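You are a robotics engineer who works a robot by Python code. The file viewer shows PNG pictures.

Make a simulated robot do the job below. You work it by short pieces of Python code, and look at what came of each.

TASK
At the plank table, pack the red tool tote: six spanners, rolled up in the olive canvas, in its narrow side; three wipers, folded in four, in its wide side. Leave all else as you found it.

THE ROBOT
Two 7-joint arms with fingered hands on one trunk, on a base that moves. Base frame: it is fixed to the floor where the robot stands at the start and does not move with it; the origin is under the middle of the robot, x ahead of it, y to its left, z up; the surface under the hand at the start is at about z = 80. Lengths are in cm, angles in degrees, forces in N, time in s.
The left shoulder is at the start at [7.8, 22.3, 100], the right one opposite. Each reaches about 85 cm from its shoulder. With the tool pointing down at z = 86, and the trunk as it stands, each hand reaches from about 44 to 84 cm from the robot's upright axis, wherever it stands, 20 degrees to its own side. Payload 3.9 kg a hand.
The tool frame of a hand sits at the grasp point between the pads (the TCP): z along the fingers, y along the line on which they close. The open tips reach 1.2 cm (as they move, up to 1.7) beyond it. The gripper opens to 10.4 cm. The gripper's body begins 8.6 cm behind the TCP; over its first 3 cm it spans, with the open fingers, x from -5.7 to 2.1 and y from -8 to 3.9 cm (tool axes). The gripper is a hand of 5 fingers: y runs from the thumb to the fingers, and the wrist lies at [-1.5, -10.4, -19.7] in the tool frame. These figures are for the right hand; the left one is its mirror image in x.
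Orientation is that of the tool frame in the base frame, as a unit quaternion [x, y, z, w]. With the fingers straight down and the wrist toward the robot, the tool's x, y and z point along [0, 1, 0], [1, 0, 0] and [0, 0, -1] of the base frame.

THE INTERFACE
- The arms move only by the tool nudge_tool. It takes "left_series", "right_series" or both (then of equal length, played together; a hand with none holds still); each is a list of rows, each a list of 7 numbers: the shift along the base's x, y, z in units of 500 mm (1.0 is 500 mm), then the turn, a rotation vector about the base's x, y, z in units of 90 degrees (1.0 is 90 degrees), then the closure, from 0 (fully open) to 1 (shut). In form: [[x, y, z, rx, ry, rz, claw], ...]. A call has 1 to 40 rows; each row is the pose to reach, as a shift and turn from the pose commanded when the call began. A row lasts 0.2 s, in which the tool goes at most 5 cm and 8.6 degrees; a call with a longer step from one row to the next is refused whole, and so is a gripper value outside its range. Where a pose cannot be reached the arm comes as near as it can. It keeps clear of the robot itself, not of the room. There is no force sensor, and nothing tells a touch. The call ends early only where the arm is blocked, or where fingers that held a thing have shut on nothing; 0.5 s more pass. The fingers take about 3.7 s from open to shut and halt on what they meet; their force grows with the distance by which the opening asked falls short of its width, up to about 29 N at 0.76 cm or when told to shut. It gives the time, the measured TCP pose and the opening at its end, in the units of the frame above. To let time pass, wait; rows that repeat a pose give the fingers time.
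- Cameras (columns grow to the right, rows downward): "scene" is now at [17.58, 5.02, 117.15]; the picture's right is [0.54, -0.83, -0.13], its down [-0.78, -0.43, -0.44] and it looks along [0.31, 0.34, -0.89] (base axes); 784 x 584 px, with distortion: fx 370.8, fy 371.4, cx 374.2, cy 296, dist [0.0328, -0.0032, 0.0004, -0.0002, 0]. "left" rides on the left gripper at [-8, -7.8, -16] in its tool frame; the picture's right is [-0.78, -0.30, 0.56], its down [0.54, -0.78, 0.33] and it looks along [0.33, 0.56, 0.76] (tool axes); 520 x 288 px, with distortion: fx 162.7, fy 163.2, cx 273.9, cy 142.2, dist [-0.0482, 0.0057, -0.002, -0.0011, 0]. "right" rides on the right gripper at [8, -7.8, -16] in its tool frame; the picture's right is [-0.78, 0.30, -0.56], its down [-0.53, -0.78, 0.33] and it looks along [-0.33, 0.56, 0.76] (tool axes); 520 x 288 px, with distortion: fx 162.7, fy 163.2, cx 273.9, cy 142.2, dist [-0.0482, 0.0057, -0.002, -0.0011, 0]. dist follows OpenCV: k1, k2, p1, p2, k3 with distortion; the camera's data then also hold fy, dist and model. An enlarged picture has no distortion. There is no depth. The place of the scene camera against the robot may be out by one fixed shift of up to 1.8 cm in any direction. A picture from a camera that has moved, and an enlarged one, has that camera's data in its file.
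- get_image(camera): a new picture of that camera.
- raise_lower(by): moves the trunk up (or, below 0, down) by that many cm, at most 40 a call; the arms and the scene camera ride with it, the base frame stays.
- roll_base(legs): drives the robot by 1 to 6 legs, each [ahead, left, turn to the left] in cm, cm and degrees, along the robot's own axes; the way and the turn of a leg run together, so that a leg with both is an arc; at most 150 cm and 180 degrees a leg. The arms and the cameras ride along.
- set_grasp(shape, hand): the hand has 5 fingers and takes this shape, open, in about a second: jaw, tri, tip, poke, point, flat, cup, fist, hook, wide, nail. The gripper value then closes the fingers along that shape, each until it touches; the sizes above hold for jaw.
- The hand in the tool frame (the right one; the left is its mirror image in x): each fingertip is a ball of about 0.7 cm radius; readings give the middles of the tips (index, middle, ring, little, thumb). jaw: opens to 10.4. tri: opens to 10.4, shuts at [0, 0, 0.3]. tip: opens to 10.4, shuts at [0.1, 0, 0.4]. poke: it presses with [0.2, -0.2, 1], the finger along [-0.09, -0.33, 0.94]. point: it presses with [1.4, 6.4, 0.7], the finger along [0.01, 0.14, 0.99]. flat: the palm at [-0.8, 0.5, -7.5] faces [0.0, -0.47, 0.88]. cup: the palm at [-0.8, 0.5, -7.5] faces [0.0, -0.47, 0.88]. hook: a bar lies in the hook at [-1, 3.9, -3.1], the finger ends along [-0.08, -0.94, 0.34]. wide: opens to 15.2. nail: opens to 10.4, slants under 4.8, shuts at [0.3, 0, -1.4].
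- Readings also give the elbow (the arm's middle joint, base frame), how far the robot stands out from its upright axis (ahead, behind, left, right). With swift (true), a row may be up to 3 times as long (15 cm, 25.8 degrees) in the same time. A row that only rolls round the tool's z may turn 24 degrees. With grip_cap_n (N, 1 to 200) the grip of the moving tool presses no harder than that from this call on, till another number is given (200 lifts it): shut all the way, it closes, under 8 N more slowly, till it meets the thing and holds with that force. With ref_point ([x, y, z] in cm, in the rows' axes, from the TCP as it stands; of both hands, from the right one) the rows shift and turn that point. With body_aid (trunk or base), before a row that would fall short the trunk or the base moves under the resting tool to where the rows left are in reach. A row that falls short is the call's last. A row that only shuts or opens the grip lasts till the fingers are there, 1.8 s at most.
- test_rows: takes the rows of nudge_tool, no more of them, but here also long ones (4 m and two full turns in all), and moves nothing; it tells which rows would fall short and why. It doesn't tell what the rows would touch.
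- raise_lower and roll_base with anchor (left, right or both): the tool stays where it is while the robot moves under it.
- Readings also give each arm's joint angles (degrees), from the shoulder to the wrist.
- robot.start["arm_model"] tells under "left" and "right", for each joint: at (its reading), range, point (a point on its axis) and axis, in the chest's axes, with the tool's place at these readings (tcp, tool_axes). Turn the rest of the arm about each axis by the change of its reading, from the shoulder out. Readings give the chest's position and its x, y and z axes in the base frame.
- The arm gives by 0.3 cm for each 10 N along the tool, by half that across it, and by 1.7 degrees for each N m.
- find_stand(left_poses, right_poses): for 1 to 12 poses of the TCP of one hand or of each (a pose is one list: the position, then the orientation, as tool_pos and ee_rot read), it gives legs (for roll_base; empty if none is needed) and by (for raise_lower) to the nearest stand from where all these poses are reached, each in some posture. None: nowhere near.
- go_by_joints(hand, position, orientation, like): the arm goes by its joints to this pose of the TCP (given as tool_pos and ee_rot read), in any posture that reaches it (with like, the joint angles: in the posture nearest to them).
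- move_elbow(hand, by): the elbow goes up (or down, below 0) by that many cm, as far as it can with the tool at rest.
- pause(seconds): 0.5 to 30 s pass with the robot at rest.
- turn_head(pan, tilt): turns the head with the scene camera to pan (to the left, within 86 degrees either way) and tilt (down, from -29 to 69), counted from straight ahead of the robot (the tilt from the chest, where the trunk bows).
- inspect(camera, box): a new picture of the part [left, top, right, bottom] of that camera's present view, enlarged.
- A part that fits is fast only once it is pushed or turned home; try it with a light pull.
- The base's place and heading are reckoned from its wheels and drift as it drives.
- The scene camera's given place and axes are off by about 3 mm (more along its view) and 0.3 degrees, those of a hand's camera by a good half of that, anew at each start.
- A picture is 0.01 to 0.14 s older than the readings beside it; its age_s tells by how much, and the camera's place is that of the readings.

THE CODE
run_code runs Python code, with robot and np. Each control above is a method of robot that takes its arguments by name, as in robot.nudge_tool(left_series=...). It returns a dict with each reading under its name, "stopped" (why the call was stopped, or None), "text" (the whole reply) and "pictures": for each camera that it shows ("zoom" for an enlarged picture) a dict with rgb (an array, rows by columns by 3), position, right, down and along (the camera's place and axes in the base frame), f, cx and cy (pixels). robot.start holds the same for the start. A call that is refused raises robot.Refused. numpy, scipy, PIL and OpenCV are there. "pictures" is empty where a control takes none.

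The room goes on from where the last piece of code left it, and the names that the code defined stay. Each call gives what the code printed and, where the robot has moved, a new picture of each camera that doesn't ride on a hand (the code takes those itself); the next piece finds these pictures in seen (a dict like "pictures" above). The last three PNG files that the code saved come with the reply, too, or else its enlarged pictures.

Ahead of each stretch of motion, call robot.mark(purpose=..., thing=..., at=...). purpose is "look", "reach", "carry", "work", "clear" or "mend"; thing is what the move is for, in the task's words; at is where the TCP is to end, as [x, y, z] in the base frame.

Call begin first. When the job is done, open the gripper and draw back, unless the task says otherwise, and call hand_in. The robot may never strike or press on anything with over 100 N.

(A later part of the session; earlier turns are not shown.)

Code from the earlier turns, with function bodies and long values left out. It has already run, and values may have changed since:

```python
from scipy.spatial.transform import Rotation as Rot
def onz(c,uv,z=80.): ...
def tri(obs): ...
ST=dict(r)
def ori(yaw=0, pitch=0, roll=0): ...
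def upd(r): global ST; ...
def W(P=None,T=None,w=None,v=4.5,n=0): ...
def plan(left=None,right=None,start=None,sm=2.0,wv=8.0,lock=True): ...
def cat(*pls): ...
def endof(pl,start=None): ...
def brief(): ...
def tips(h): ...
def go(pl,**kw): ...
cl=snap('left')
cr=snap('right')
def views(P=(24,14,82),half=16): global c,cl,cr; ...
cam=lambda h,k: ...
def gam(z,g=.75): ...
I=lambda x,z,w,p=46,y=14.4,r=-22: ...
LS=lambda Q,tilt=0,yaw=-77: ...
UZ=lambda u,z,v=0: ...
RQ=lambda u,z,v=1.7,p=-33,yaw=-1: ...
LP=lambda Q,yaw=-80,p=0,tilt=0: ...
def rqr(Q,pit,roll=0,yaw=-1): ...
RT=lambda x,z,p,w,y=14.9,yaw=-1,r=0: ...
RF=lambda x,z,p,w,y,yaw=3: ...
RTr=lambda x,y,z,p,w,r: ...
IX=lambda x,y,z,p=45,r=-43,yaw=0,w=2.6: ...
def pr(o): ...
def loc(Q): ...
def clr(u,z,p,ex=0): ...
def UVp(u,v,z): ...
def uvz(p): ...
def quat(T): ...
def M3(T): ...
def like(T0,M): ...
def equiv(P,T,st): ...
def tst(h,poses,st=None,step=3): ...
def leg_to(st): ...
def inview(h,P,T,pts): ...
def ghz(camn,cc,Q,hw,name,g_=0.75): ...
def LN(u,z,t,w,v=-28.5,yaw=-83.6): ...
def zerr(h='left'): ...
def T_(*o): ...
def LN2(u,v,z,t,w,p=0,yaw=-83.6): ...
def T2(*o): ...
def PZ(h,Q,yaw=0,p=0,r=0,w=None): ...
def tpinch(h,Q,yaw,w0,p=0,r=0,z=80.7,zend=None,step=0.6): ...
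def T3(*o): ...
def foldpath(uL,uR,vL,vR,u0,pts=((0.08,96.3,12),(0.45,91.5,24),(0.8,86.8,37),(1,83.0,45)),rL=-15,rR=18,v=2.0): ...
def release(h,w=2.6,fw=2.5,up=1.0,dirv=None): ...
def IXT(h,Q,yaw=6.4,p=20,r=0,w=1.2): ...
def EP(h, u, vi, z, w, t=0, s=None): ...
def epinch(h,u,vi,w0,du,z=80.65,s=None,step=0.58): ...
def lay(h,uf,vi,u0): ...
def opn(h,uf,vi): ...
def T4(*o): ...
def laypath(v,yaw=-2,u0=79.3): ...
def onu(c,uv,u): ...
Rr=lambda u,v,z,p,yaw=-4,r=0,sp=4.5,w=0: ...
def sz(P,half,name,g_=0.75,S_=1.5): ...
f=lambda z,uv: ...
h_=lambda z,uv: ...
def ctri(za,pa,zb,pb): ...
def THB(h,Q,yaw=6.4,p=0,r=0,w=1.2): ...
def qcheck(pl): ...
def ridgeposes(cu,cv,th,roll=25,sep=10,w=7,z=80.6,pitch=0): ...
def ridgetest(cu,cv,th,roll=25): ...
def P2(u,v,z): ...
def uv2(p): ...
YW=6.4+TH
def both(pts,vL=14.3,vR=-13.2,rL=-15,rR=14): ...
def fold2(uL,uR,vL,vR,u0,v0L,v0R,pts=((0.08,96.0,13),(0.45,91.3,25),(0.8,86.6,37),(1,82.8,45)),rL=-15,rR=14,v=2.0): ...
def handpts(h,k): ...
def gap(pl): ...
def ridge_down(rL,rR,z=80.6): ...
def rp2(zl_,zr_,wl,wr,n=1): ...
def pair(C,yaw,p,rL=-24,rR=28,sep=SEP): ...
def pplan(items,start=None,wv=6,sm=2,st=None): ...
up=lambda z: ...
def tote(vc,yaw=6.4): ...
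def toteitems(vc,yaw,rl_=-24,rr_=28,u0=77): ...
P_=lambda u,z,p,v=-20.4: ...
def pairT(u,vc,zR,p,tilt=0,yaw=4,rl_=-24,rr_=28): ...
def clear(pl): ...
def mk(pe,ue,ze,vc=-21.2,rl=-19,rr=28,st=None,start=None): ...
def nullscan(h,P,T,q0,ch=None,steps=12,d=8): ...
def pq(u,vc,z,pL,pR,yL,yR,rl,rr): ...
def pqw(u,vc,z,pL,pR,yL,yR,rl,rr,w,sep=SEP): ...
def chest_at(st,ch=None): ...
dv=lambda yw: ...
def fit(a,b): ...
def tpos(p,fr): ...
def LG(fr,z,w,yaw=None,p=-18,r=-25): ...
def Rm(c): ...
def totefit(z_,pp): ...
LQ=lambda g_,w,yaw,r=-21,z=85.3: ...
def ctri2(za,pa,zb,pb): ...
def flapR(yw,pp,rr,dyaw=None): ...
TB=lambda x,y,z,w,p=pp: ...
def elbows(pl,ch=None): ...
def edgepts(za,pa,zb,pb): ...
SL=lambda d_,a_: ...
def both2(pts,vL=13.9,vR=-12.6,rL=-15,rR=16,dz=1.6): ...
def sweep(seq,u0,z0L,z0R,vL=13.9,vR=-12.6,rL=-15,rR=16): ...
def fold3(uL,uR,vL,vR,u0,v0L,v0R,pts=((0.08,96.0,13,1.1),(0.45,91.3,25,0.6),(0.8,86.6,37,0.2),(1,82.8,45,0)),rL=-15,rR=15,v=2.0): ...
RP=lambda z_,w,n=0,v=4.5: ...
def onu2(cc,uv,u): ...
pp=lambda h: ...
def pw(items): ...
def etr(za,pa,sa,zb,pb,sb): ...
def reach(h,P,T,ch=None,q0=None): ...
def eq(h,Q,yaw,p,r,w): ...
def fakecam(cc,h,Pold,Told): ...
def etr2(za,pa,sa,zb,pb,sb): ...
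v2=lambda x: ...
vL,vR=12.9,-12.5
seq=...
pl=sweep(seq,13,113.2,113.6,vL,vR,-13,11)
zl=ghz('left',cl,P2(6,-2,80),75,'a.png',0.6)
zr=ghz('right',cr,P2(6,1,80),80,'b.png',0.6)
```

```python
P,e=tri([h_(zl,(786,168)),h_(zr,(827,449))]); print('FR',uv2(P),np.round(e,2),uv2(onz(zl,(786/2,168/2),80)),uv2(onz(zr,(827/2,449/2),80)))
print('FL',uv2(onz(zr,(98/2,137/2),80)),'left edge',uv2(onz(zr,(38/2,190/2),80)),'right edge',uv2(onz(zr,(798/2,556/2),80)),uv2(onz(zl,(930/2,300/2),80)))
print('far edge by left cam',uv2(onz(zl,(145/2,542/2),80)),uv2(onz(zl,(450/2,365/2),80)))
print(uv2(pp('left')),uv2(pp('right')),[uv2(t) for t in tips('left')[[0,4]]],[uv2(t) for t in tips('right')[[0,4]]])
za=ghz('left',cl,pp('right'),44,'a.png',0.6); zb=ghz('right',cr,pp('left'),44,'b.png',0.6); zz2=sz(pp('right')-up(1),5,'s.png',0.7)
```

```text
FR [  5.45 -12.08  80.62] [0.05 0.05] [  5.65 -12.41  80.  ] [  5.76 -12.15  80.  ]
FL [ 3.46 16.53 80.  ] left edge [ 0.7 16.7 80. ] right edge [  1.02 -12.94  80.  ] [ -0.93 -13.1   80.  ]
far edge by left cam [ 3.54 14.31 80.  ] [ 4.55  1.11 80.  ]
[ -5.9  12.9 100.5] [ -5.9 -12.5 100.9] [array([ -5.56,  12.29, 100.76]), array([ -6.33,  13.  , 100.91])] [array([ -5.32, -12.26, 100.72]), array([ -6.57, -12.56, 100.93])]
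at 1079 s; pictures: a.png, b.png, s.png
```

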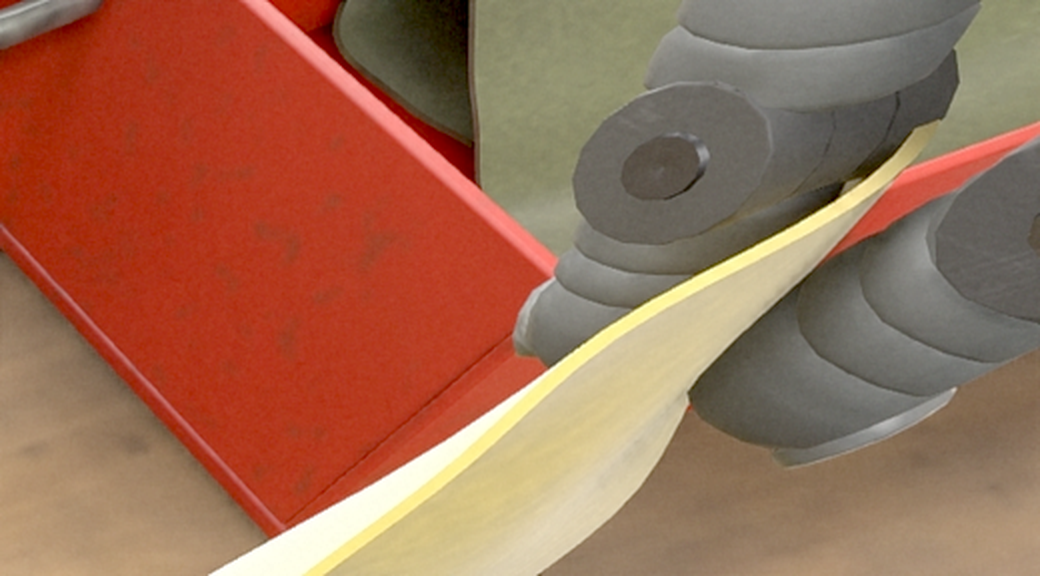

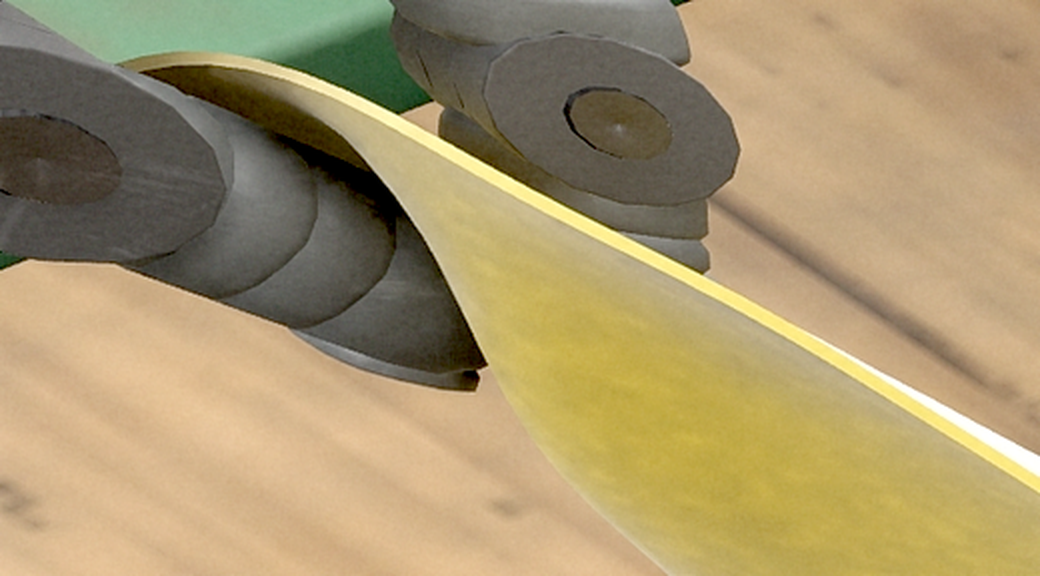

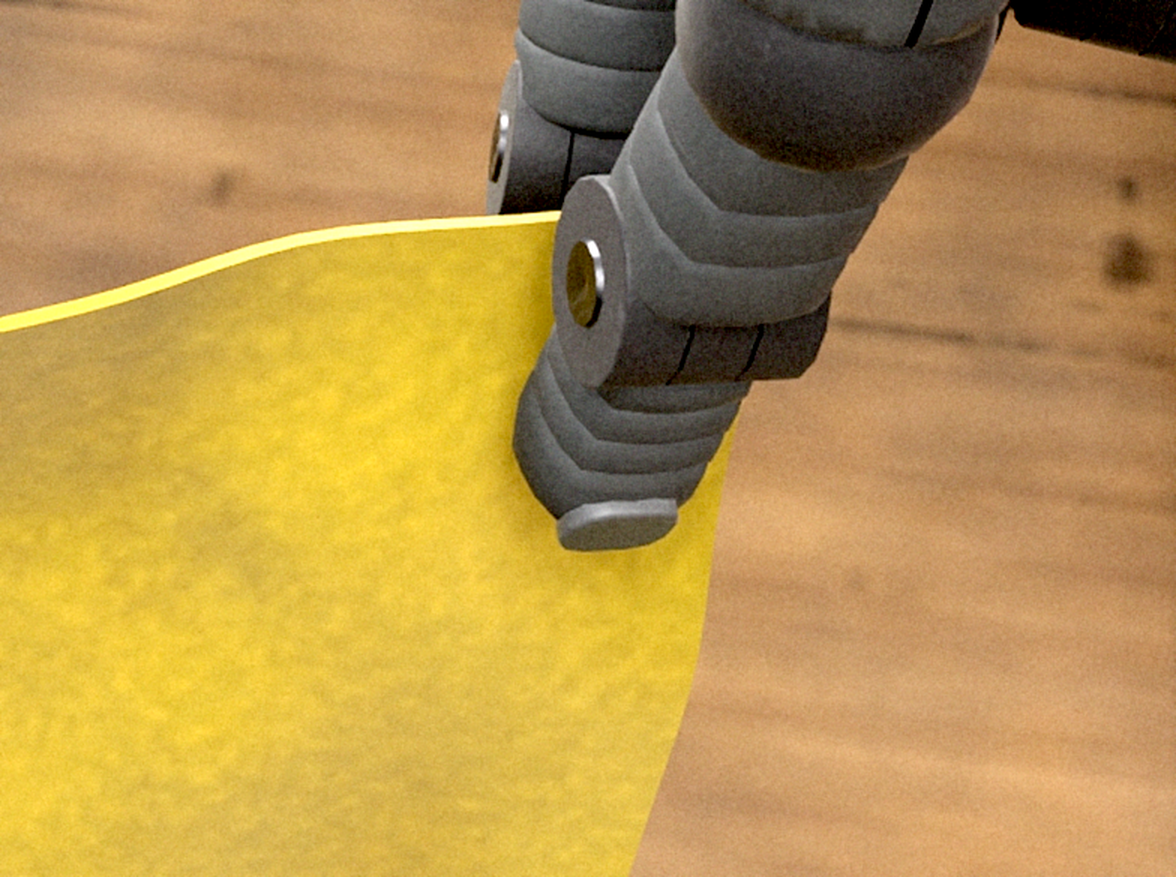

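```python
pts=((0.08,96.0,13,0.3),(0.45,91.3,25,0.2),(0.8,86.6,37,0.1),(1,82.8,45,0))
pl=fold3(-0.1,2.2,14.6,-10.85,-5.9,vL,vR,pts=pts,rL=-7,rR=11)
print(len(pl['left']),qcheck(pl),elbows(pl),min(gap(pl)),clear(pl))
robot.mark(purpose='work',thing='yellow wiper',at=list(map(float,P2(1,2,82.8))))
go(pl); brief()
views(); z=sz(P2(-3,2,81),22,'s.png',0.7)
```

```text
13 OK {'left': ([14.0, 49.0, 103.0], [62, 31, -60, 73, 71, -97, 40], np.float64(0.0)), 'right': ([40.0, -15.0, 114.0], [89, 19, -110, 64, -71, 69, -132], np.float64(0.0))} 8.8 {}
t 1081.9 rows 13 wall 14
left [38.22, 36.01, 83.04] ypr [16.58 44.97 -6.84] w 0.55 q [61.3, 31.1, -58.8, 74.7, 69.9, -98.2, 40.2] elb [13.7, 49.1, 102.6] err [-0.11  0.07 -0.01]
right [47.77, 12.14, 83.06] ypr [16.39 45.   10.81] w 0.0 q [89.1, 19.6, -109.2, 65.1, -72.2, 69.5, -131.5] elb [39.7, -15.4, 114.2] err [0.02 0.07 0.02]
at 1082 s; pictures: scene, h.png, s.png
```

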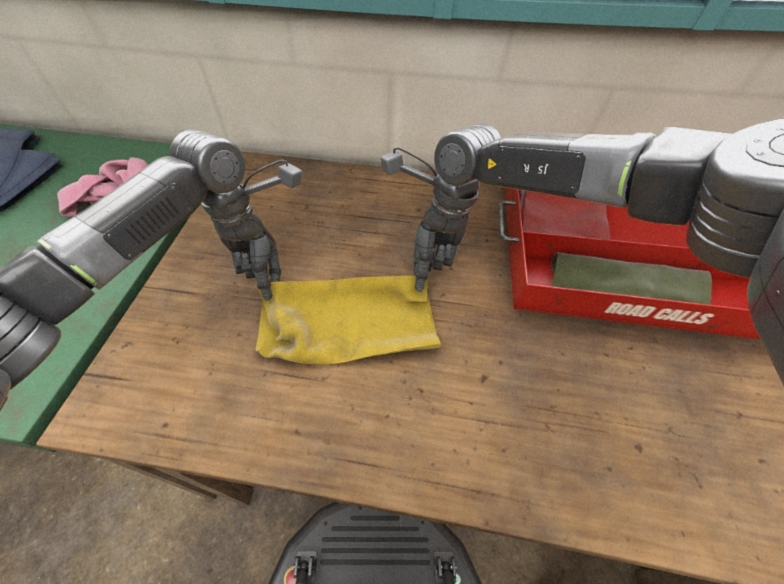

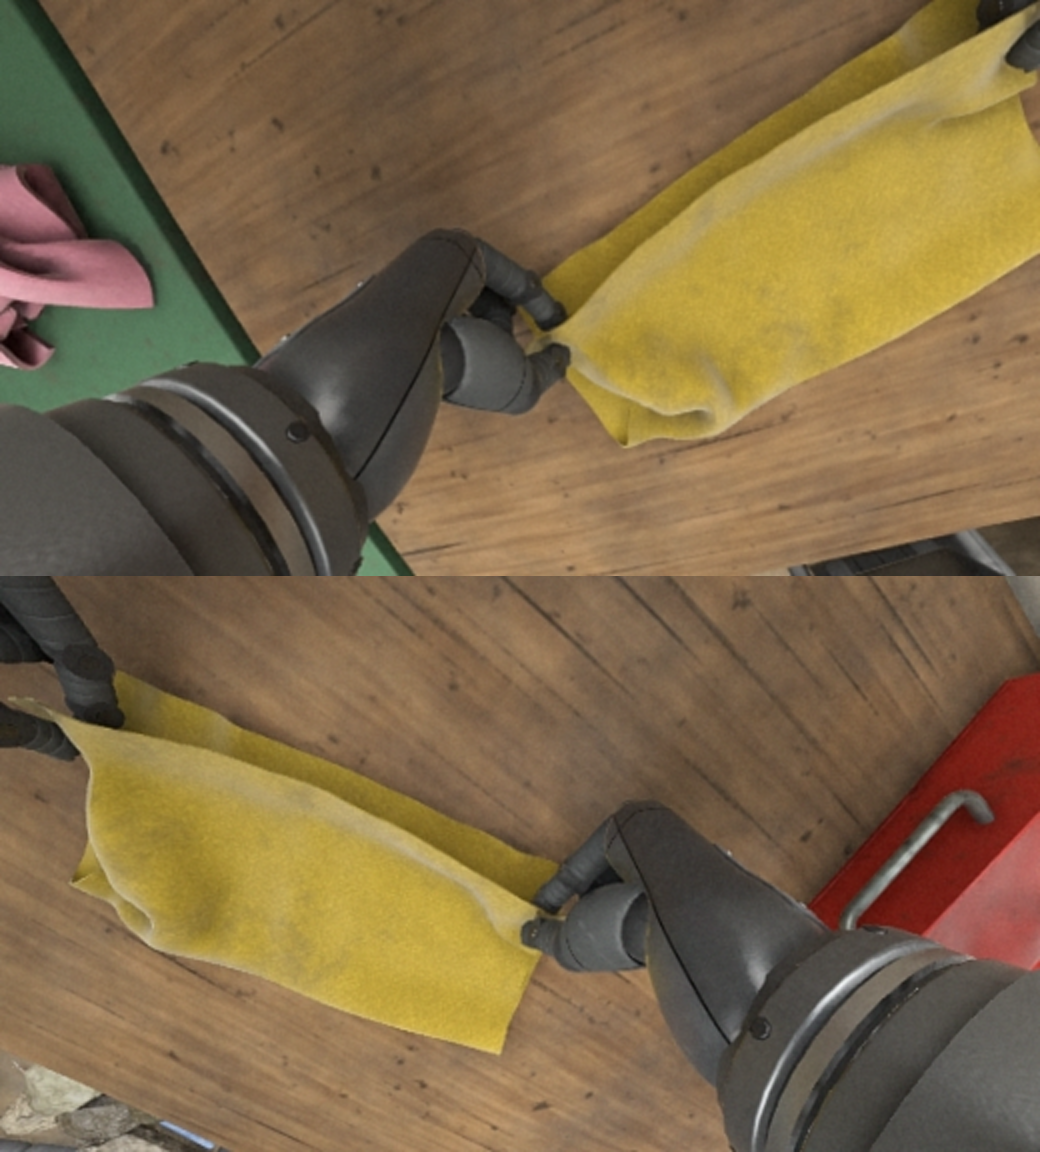

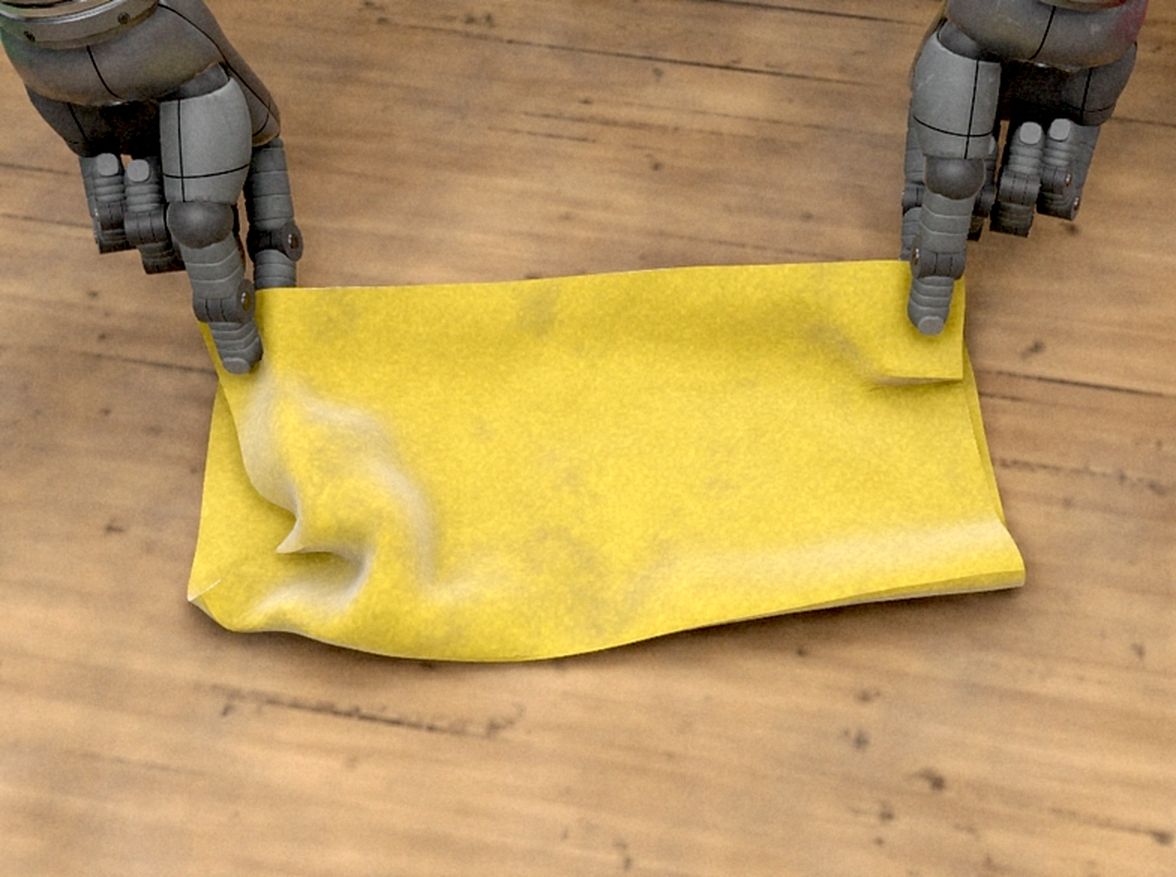

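```python
Q=P2(-6,13,81)
zl=ghz('left',cl,Q,70,'a.png',0.6); zr=ghz('right',cr,Q,70,'b.png',0.6); z=sz(Q,9,'s.png',0.7)
```

```text
at 1082 s; pictures: a.png, b.png, s.png
```

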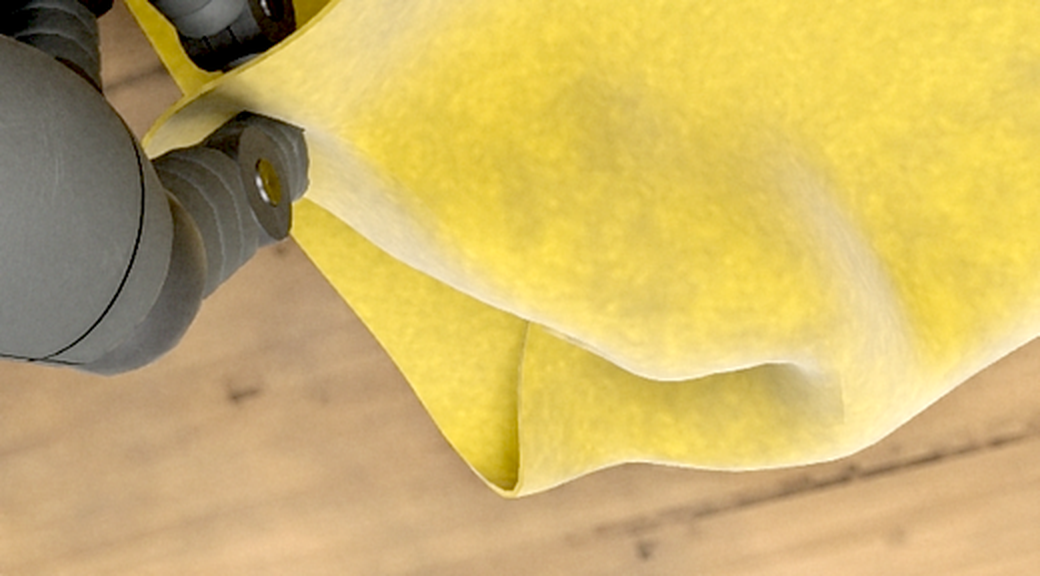

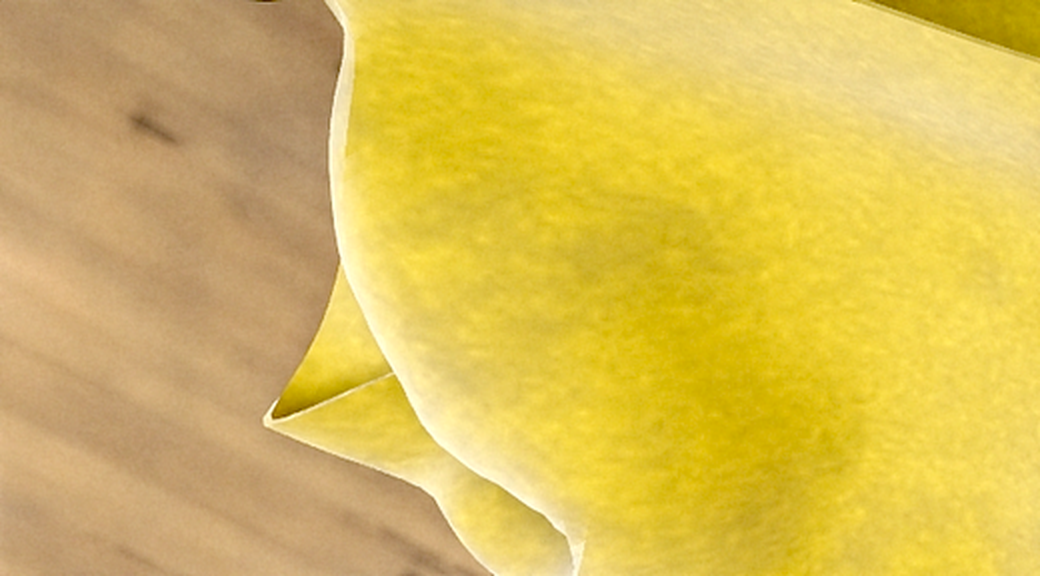

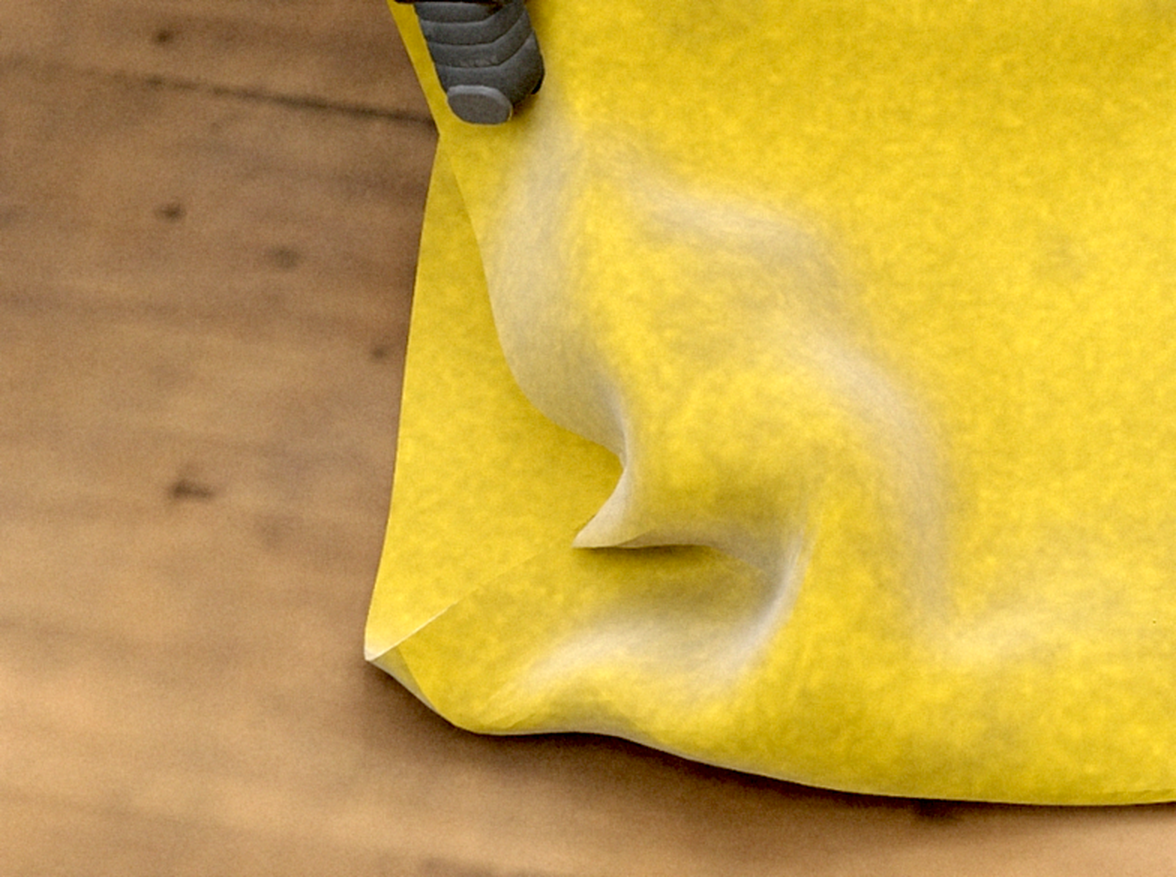

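```python
def PZt(h,Q,yaw,p,r,tw,w=0):
    M=M3(ori(yaw,p,r))@Rot.from_rotvec([0,0,np.radians(tw)]).as_matrix()
    return np.array(Q,float)-M@np.array([0,0,0.35]),M,w
print(type(ori(0,0,0)),ST['left_fingertips'][0],ST['left_fingertips'][4])
def two(items,v=2.0,wv=5,start=None):
    L=[W(*PZt('left',P2(uL,vl,z_),YW+4,p,rl_,tw),v=v) for (uL,uR,vl,vr,z_,p,rl_,tw,dz) in items]
    R=[W(*PZ('right',P2(uR,vr,z_+dz),YW+4,p,11,0),v=v) for (uL,uR,vl,vr,z_,p,rl_,tw,dz) in items]
    return plan(left=L,right=R,wv=wv,start=start)
for tw in (-25,-35):
  for rl_ in (-7,-18):
    upi=[(-1.5,0.6,14.6,-10.85,87,37,rl_,tw*0.4,0.1),(-4.5,-2.5,14.7,-10.9,93.5,22,rl_,tw*0.8,0.2),(-7.5,-5.5,14.5,-11.1,99.5,9,rl_,tw,0.4)]
    pl=two(upi); print(tw,rl_,len(pl['left']),elbows(pl)['left'],min(gap(pl)))
    dn=[(-7.0,-5.0,14.5,-11.1,96,13,rl_,tw,0.3),(-4.2,-2.1,14.6,-11,91.3,23,rl_,tw,0.2),(-1.6,0.6,14.6,-10.9,86.6,32,rl_,tw,0.1),(-0.1,2.2,14.6,-10.85,82.8,38,rl_,tw,0)]
    pl2=two(dn,start=endof(pl)); print('   ',elbows(cat(pl,pl2))['left'],min(gap(pl2)))
```

```text
<class 'numpy.ndarray'> [-0.81, 0.33, 0.23] [0.04, -0.4, 0.11]
-25 -7 13 ([14.0, 49.0, 103.0], [77, 46, -62, 128, 64, -113, 99], np.float64(0.0)) 7.1
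    ([14.0, 49.0, 103.0], [68, 32, -72, 80, 66, -100, 72], np.float64(0.0)) 6.9
-25 -18 14 ([14.0, 49.0, 103.0], [64, 49, -47, 130, 63, -109, 97], np.float64(0.0)) 9.1
    ([12.0, 50.0, 102.0], [59, 34, -57, 82, 65, -100, 73], np.float64(0.0)) 10.3
-35 -7 13 ([14.0, 49.0, 103.0], [86, 45, -74, 126, 69, -113, 112], np.float64(0.0)) 7.1
    ([14.0, 49.0, 103.0], [75, 30, -82, 77, 72, -101, 83], np.float64(0.0)) 7.1
-35 -18 14 ([14.0, 49.0, 103.0], [70, 48, -53, 127, 66, -113, 108], np.float64(0.0)) 9.1
    ([14.0, 49.0, 103.0], [63, 32, -64, 79, 67, -103, 82], np.float64(0.0)) 10.4
at 1082 s; pictures: none, as the robot has not moved
```

```python
tw,rl_=-35,-10
upi=[(-1.2,0.8,14.7,-10.85,87,37,rl_,tw*0.5,0.1),(-4.0,-2.0,14.7,-10.85,93.5,22,rl_,tw*0.9,0.2),(-7.0,-5.0,14.6,-10.95,98.8,9,rl_,tw,0.4)]
pl=two(upi,v=2.4,wv=6); print(len(pl['left']),qcheck(pl),elbows(pl),min(gap(pl)))
robot.mark(purpose='mend',thing='yellow wiper',at=list(map(float,P2(-6,2,99))))
go(pl); brief()
views(); z=sz(P2(-5,3,88),22,'s.png',0.7)
```

```text
12 OK {'left': ([14.0, 49.0, 103.0], [80, 46, -67, 125, 66, -113, 110], np.float64(0.0)), 'right': ([40.0, -16.0, 114.0], [117, 39, -111, 122, -105, 62, -91], np.float64(0.0))} 8.0
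t 1085.1 rows 12 wall 12
left [31.46, 34.1, 99.13] ypr [55.95 13.11 -3.07] w 0.53 q [91.5, 48.1, -81.1, 125.5, 71.0, -104.9, 113.4] elb [9.6, 55.9, 116.8] err [-0.06  0.14 -0.01]
right [40.73, 9.95, 99.57] ypr [20.46  9.09 10.66] w 0.0 q [117.1, 39.0, -111.8, 122.0, -104.6, 61.2, -91.0] elb [35.9, -26.9, 127.3] err [0.03 0.06 0.03]
at 1086 s; pictures: scene, h.png, s.png
```

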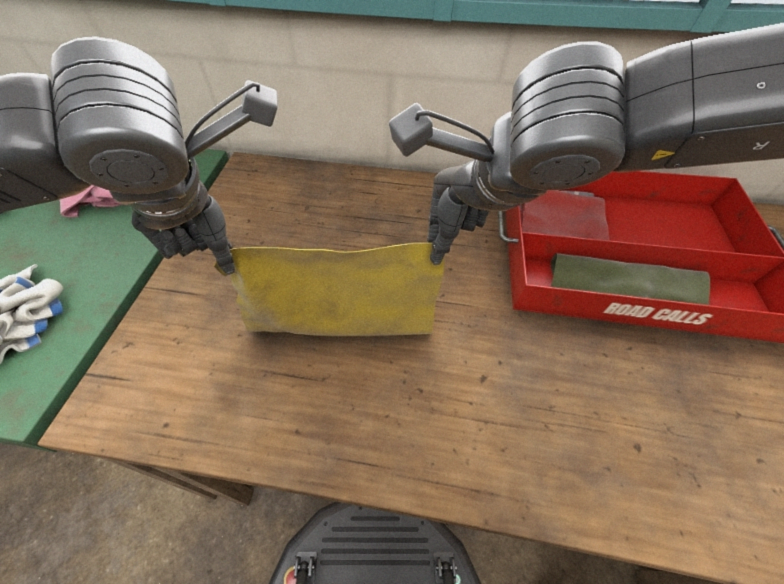

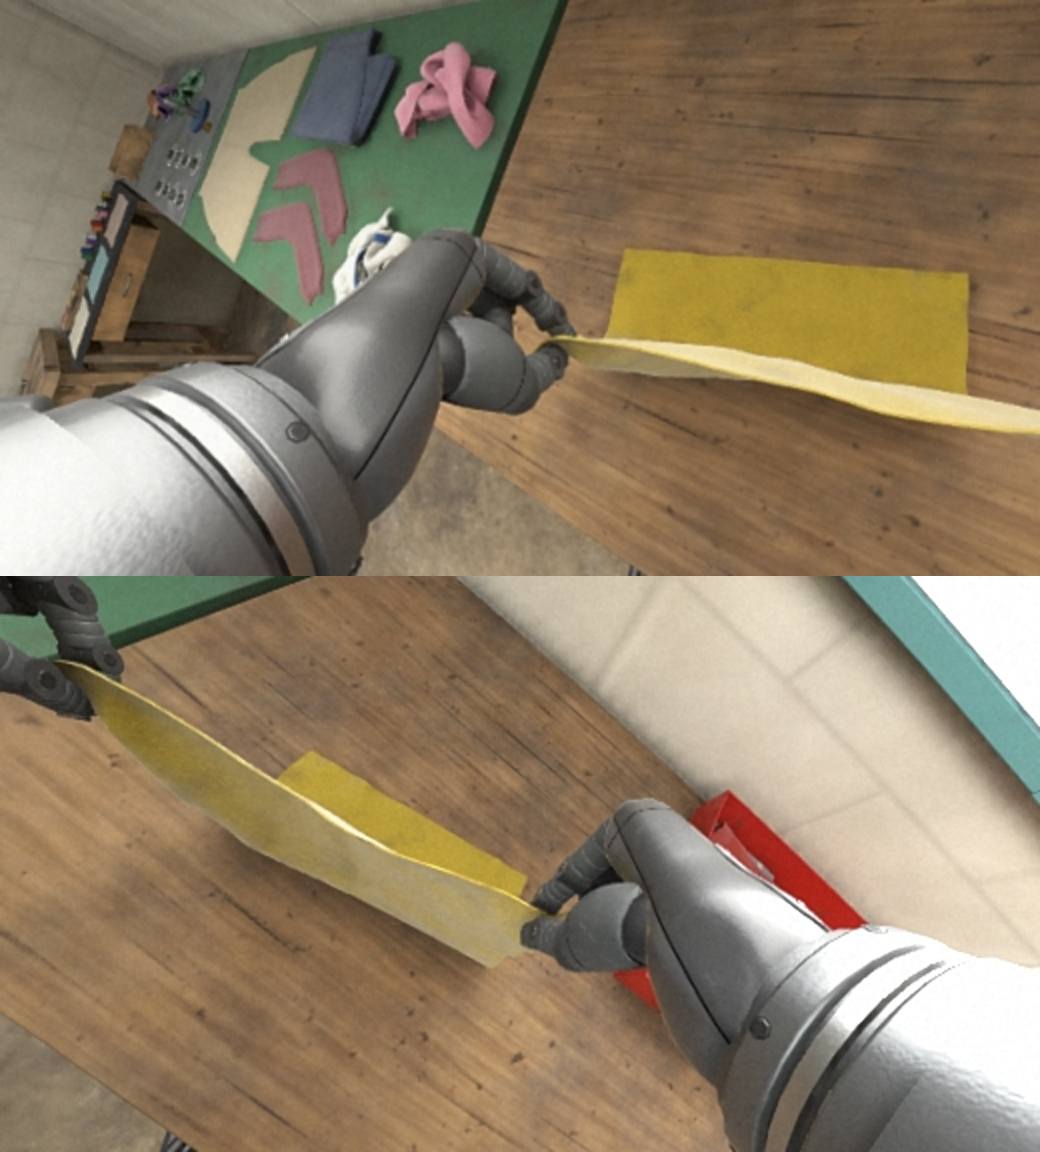

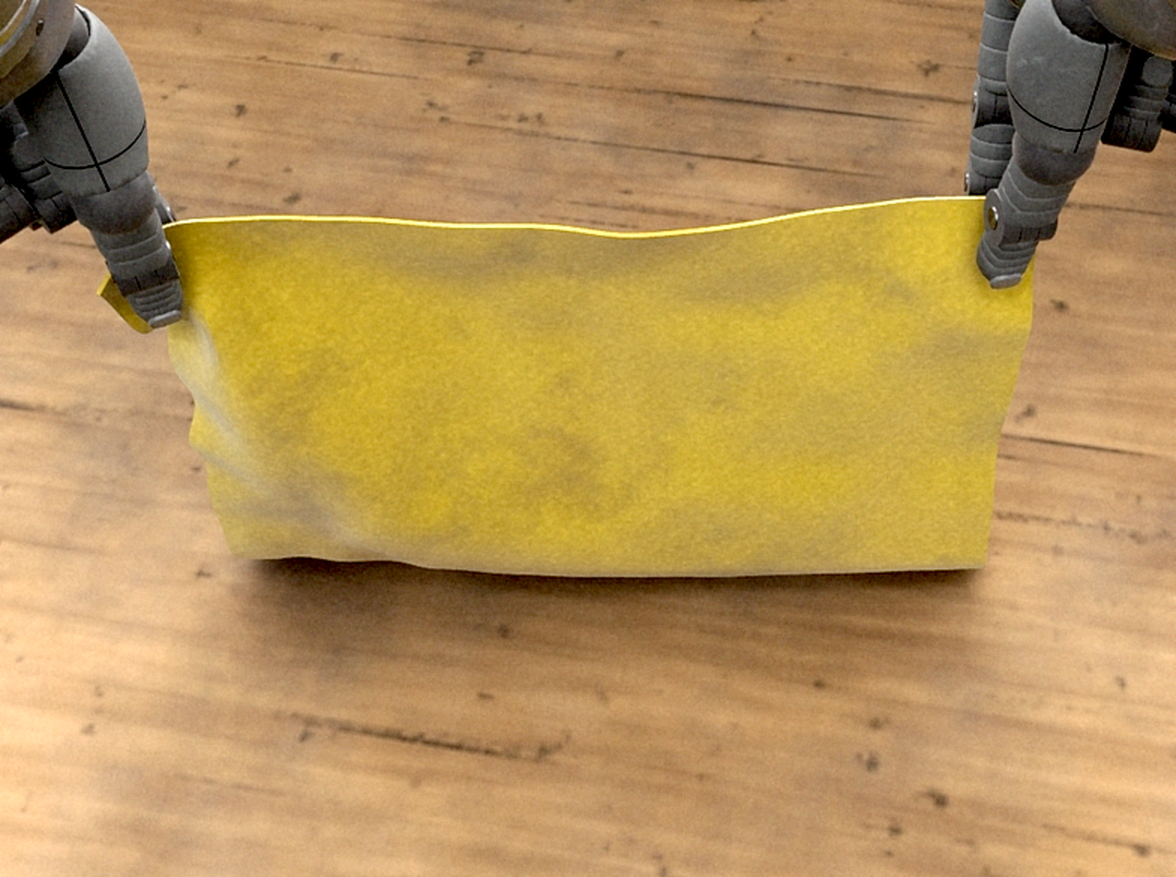

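```python
zl=ghz('left',cl,P2(-1,6,80),110,'a.png',0.6); z2=sz(pp('left')-up(2),5,'s.png',0.7)
print('FL',uv2(onz(cl,(624/2,249/2),80)),'FR',uv2(onz(cl,(968/2,273/2),80)),'Ledge',uv2(onz(cl,(607/2,336/2),80)),'Redge',uv2(onz(cl,(966/2,392/2),80)))
print('FL',uv2(onz(cr,(310/2,175/2),80)),'FR',uv2(onz(cr,(527/2,301/2),80)))
dn=[(-10.5,-8.4,14.9,-10.9,95.5,14,rl_,tw,0.4),(-11.8,-9.6,15,-10.9,93.3,18,rl_,tw,0.4),(-8.0,-5.8,14.9,-10.9,92.3,25,rl_,tw,0.3),(-4.3,-2.1,14.8,-10.9,89.8,31,rl_,tw,0.2),(-1.5,0.7,14.7,-10.85,86.4,36,rl_,tw,0.1),(-0.1,2.2,14.6,-10.85,82.8,40,rl_,tw,0)]
pl=two(dn); print(len(pl['left']),qcheck(pl),elbows(pl),min(gap(pl)))
A,ra=handpts('left',pl['left'][-1]); print(np.round(A[:,2]-ra,1))
```

```text
FL [ 4.04 17.1  80.  ] FR [  4.71 -12.07  80.  ] Ledge [-6.28 17.2  80.  ] Redge [ -4.9  -12.51  80.  ]
FL [ 4.08 17.15 80.  ] FR [  4.77 -11.8   80.  ]
15 OK {'left': ([17.0, 49.0, 110.0], [78, 30, -89, 75, 79, -96, 82], np.float64(0.0)), 'right': ([40.0, -16.0, 115.0], [91, 20, -112, 70, -74, 64, -132], np.float64(0.0))} 8.0
[ 81.8  82.7  82.4  85.7  84.3  86.3  85.7  88.9  88.   94.8  99.6  94.8 100.3]
at 1086 s; pictures: scene, a.png, s.png
```

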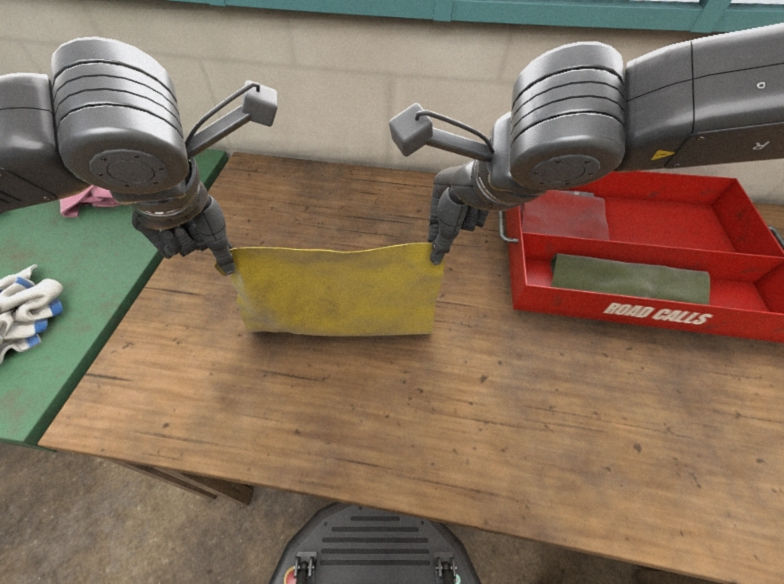

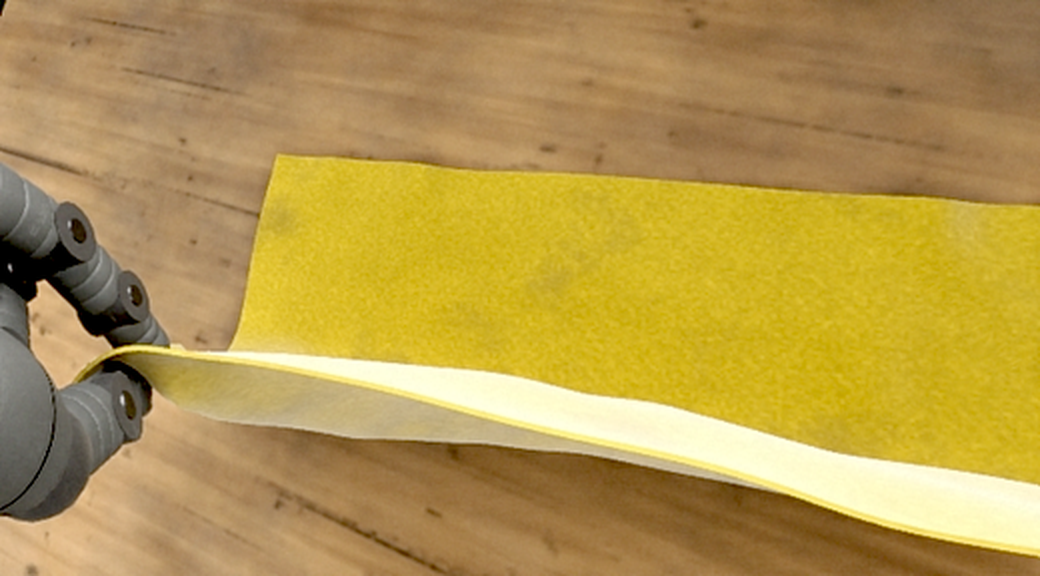

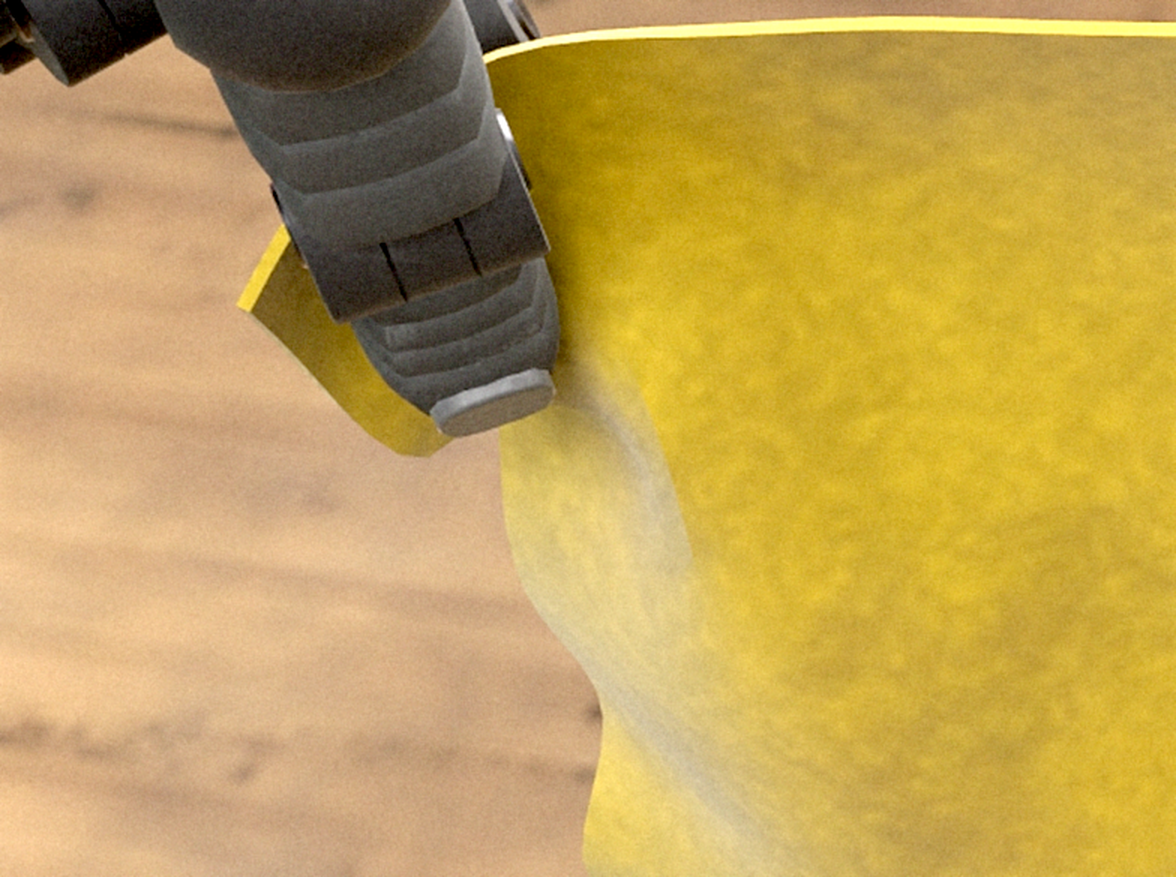

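```python
dn1=[(-9.6,-8.3,15.0,-10.6,95.8,13,-4,tw,0.4),(-11.2,-10.0,15.1,-10.45,93.5,17,2,tw*0.9,0.4)]
pl=two(dn1,v=1.5,wv=4); print(len(pl['left']),qcheck(pl),elbows(pl),min(gap(pl)))
robot.mark(purpose='work',thing='yellow wiper',at=list(map(float,P2(-10.6,2.3,93.5))))
go(pl,grip_cap_n=2); brief(); print(ST['left_fingertips'][0],ST['left_fingertips'][4])
views(); z=sz(P2(-10,3,87),20,'s.png',0.7); z2=sz(pp('left')-up(3),7,'b.png',0.7)
```

```text
7 OK {'left': ([12.0, 54.0, 115.0], [88, 44, -88, 127, 69, -110, 111], np.float64(0.0)), 'right': ([37.0, -26.0, 125.0], [112, 37, -114, 126, -106, 61, -85], np.float64(0.0))} 5.3
t 1087.9 rows 7 wall 7
left [27.39, 33.33, 93.84] ypr [53.25 13.49 10.61] w 0.18 q [98.0, 43.1, -98.8, 127.2, 73.7, -103.0, 114.4] elb [12.0, 54.4, 118.9] err [-0.03  0.13  0.01]
right [35.81, 9.05, 94.24] ypr [20.5  16.93 11.08] w 0.0 q [112.0, 37.8, -114.3, 126.4, -105.9, 60.5, -85.3] elb [37.0, -26.1, 125.0] err [0.01 0.07 0.01]
[-0.17, 0.56, 0.31] [0.09, -0.78, 0.27]
at 1088 s; pictures: scene, h.png, s.png, b.png
```

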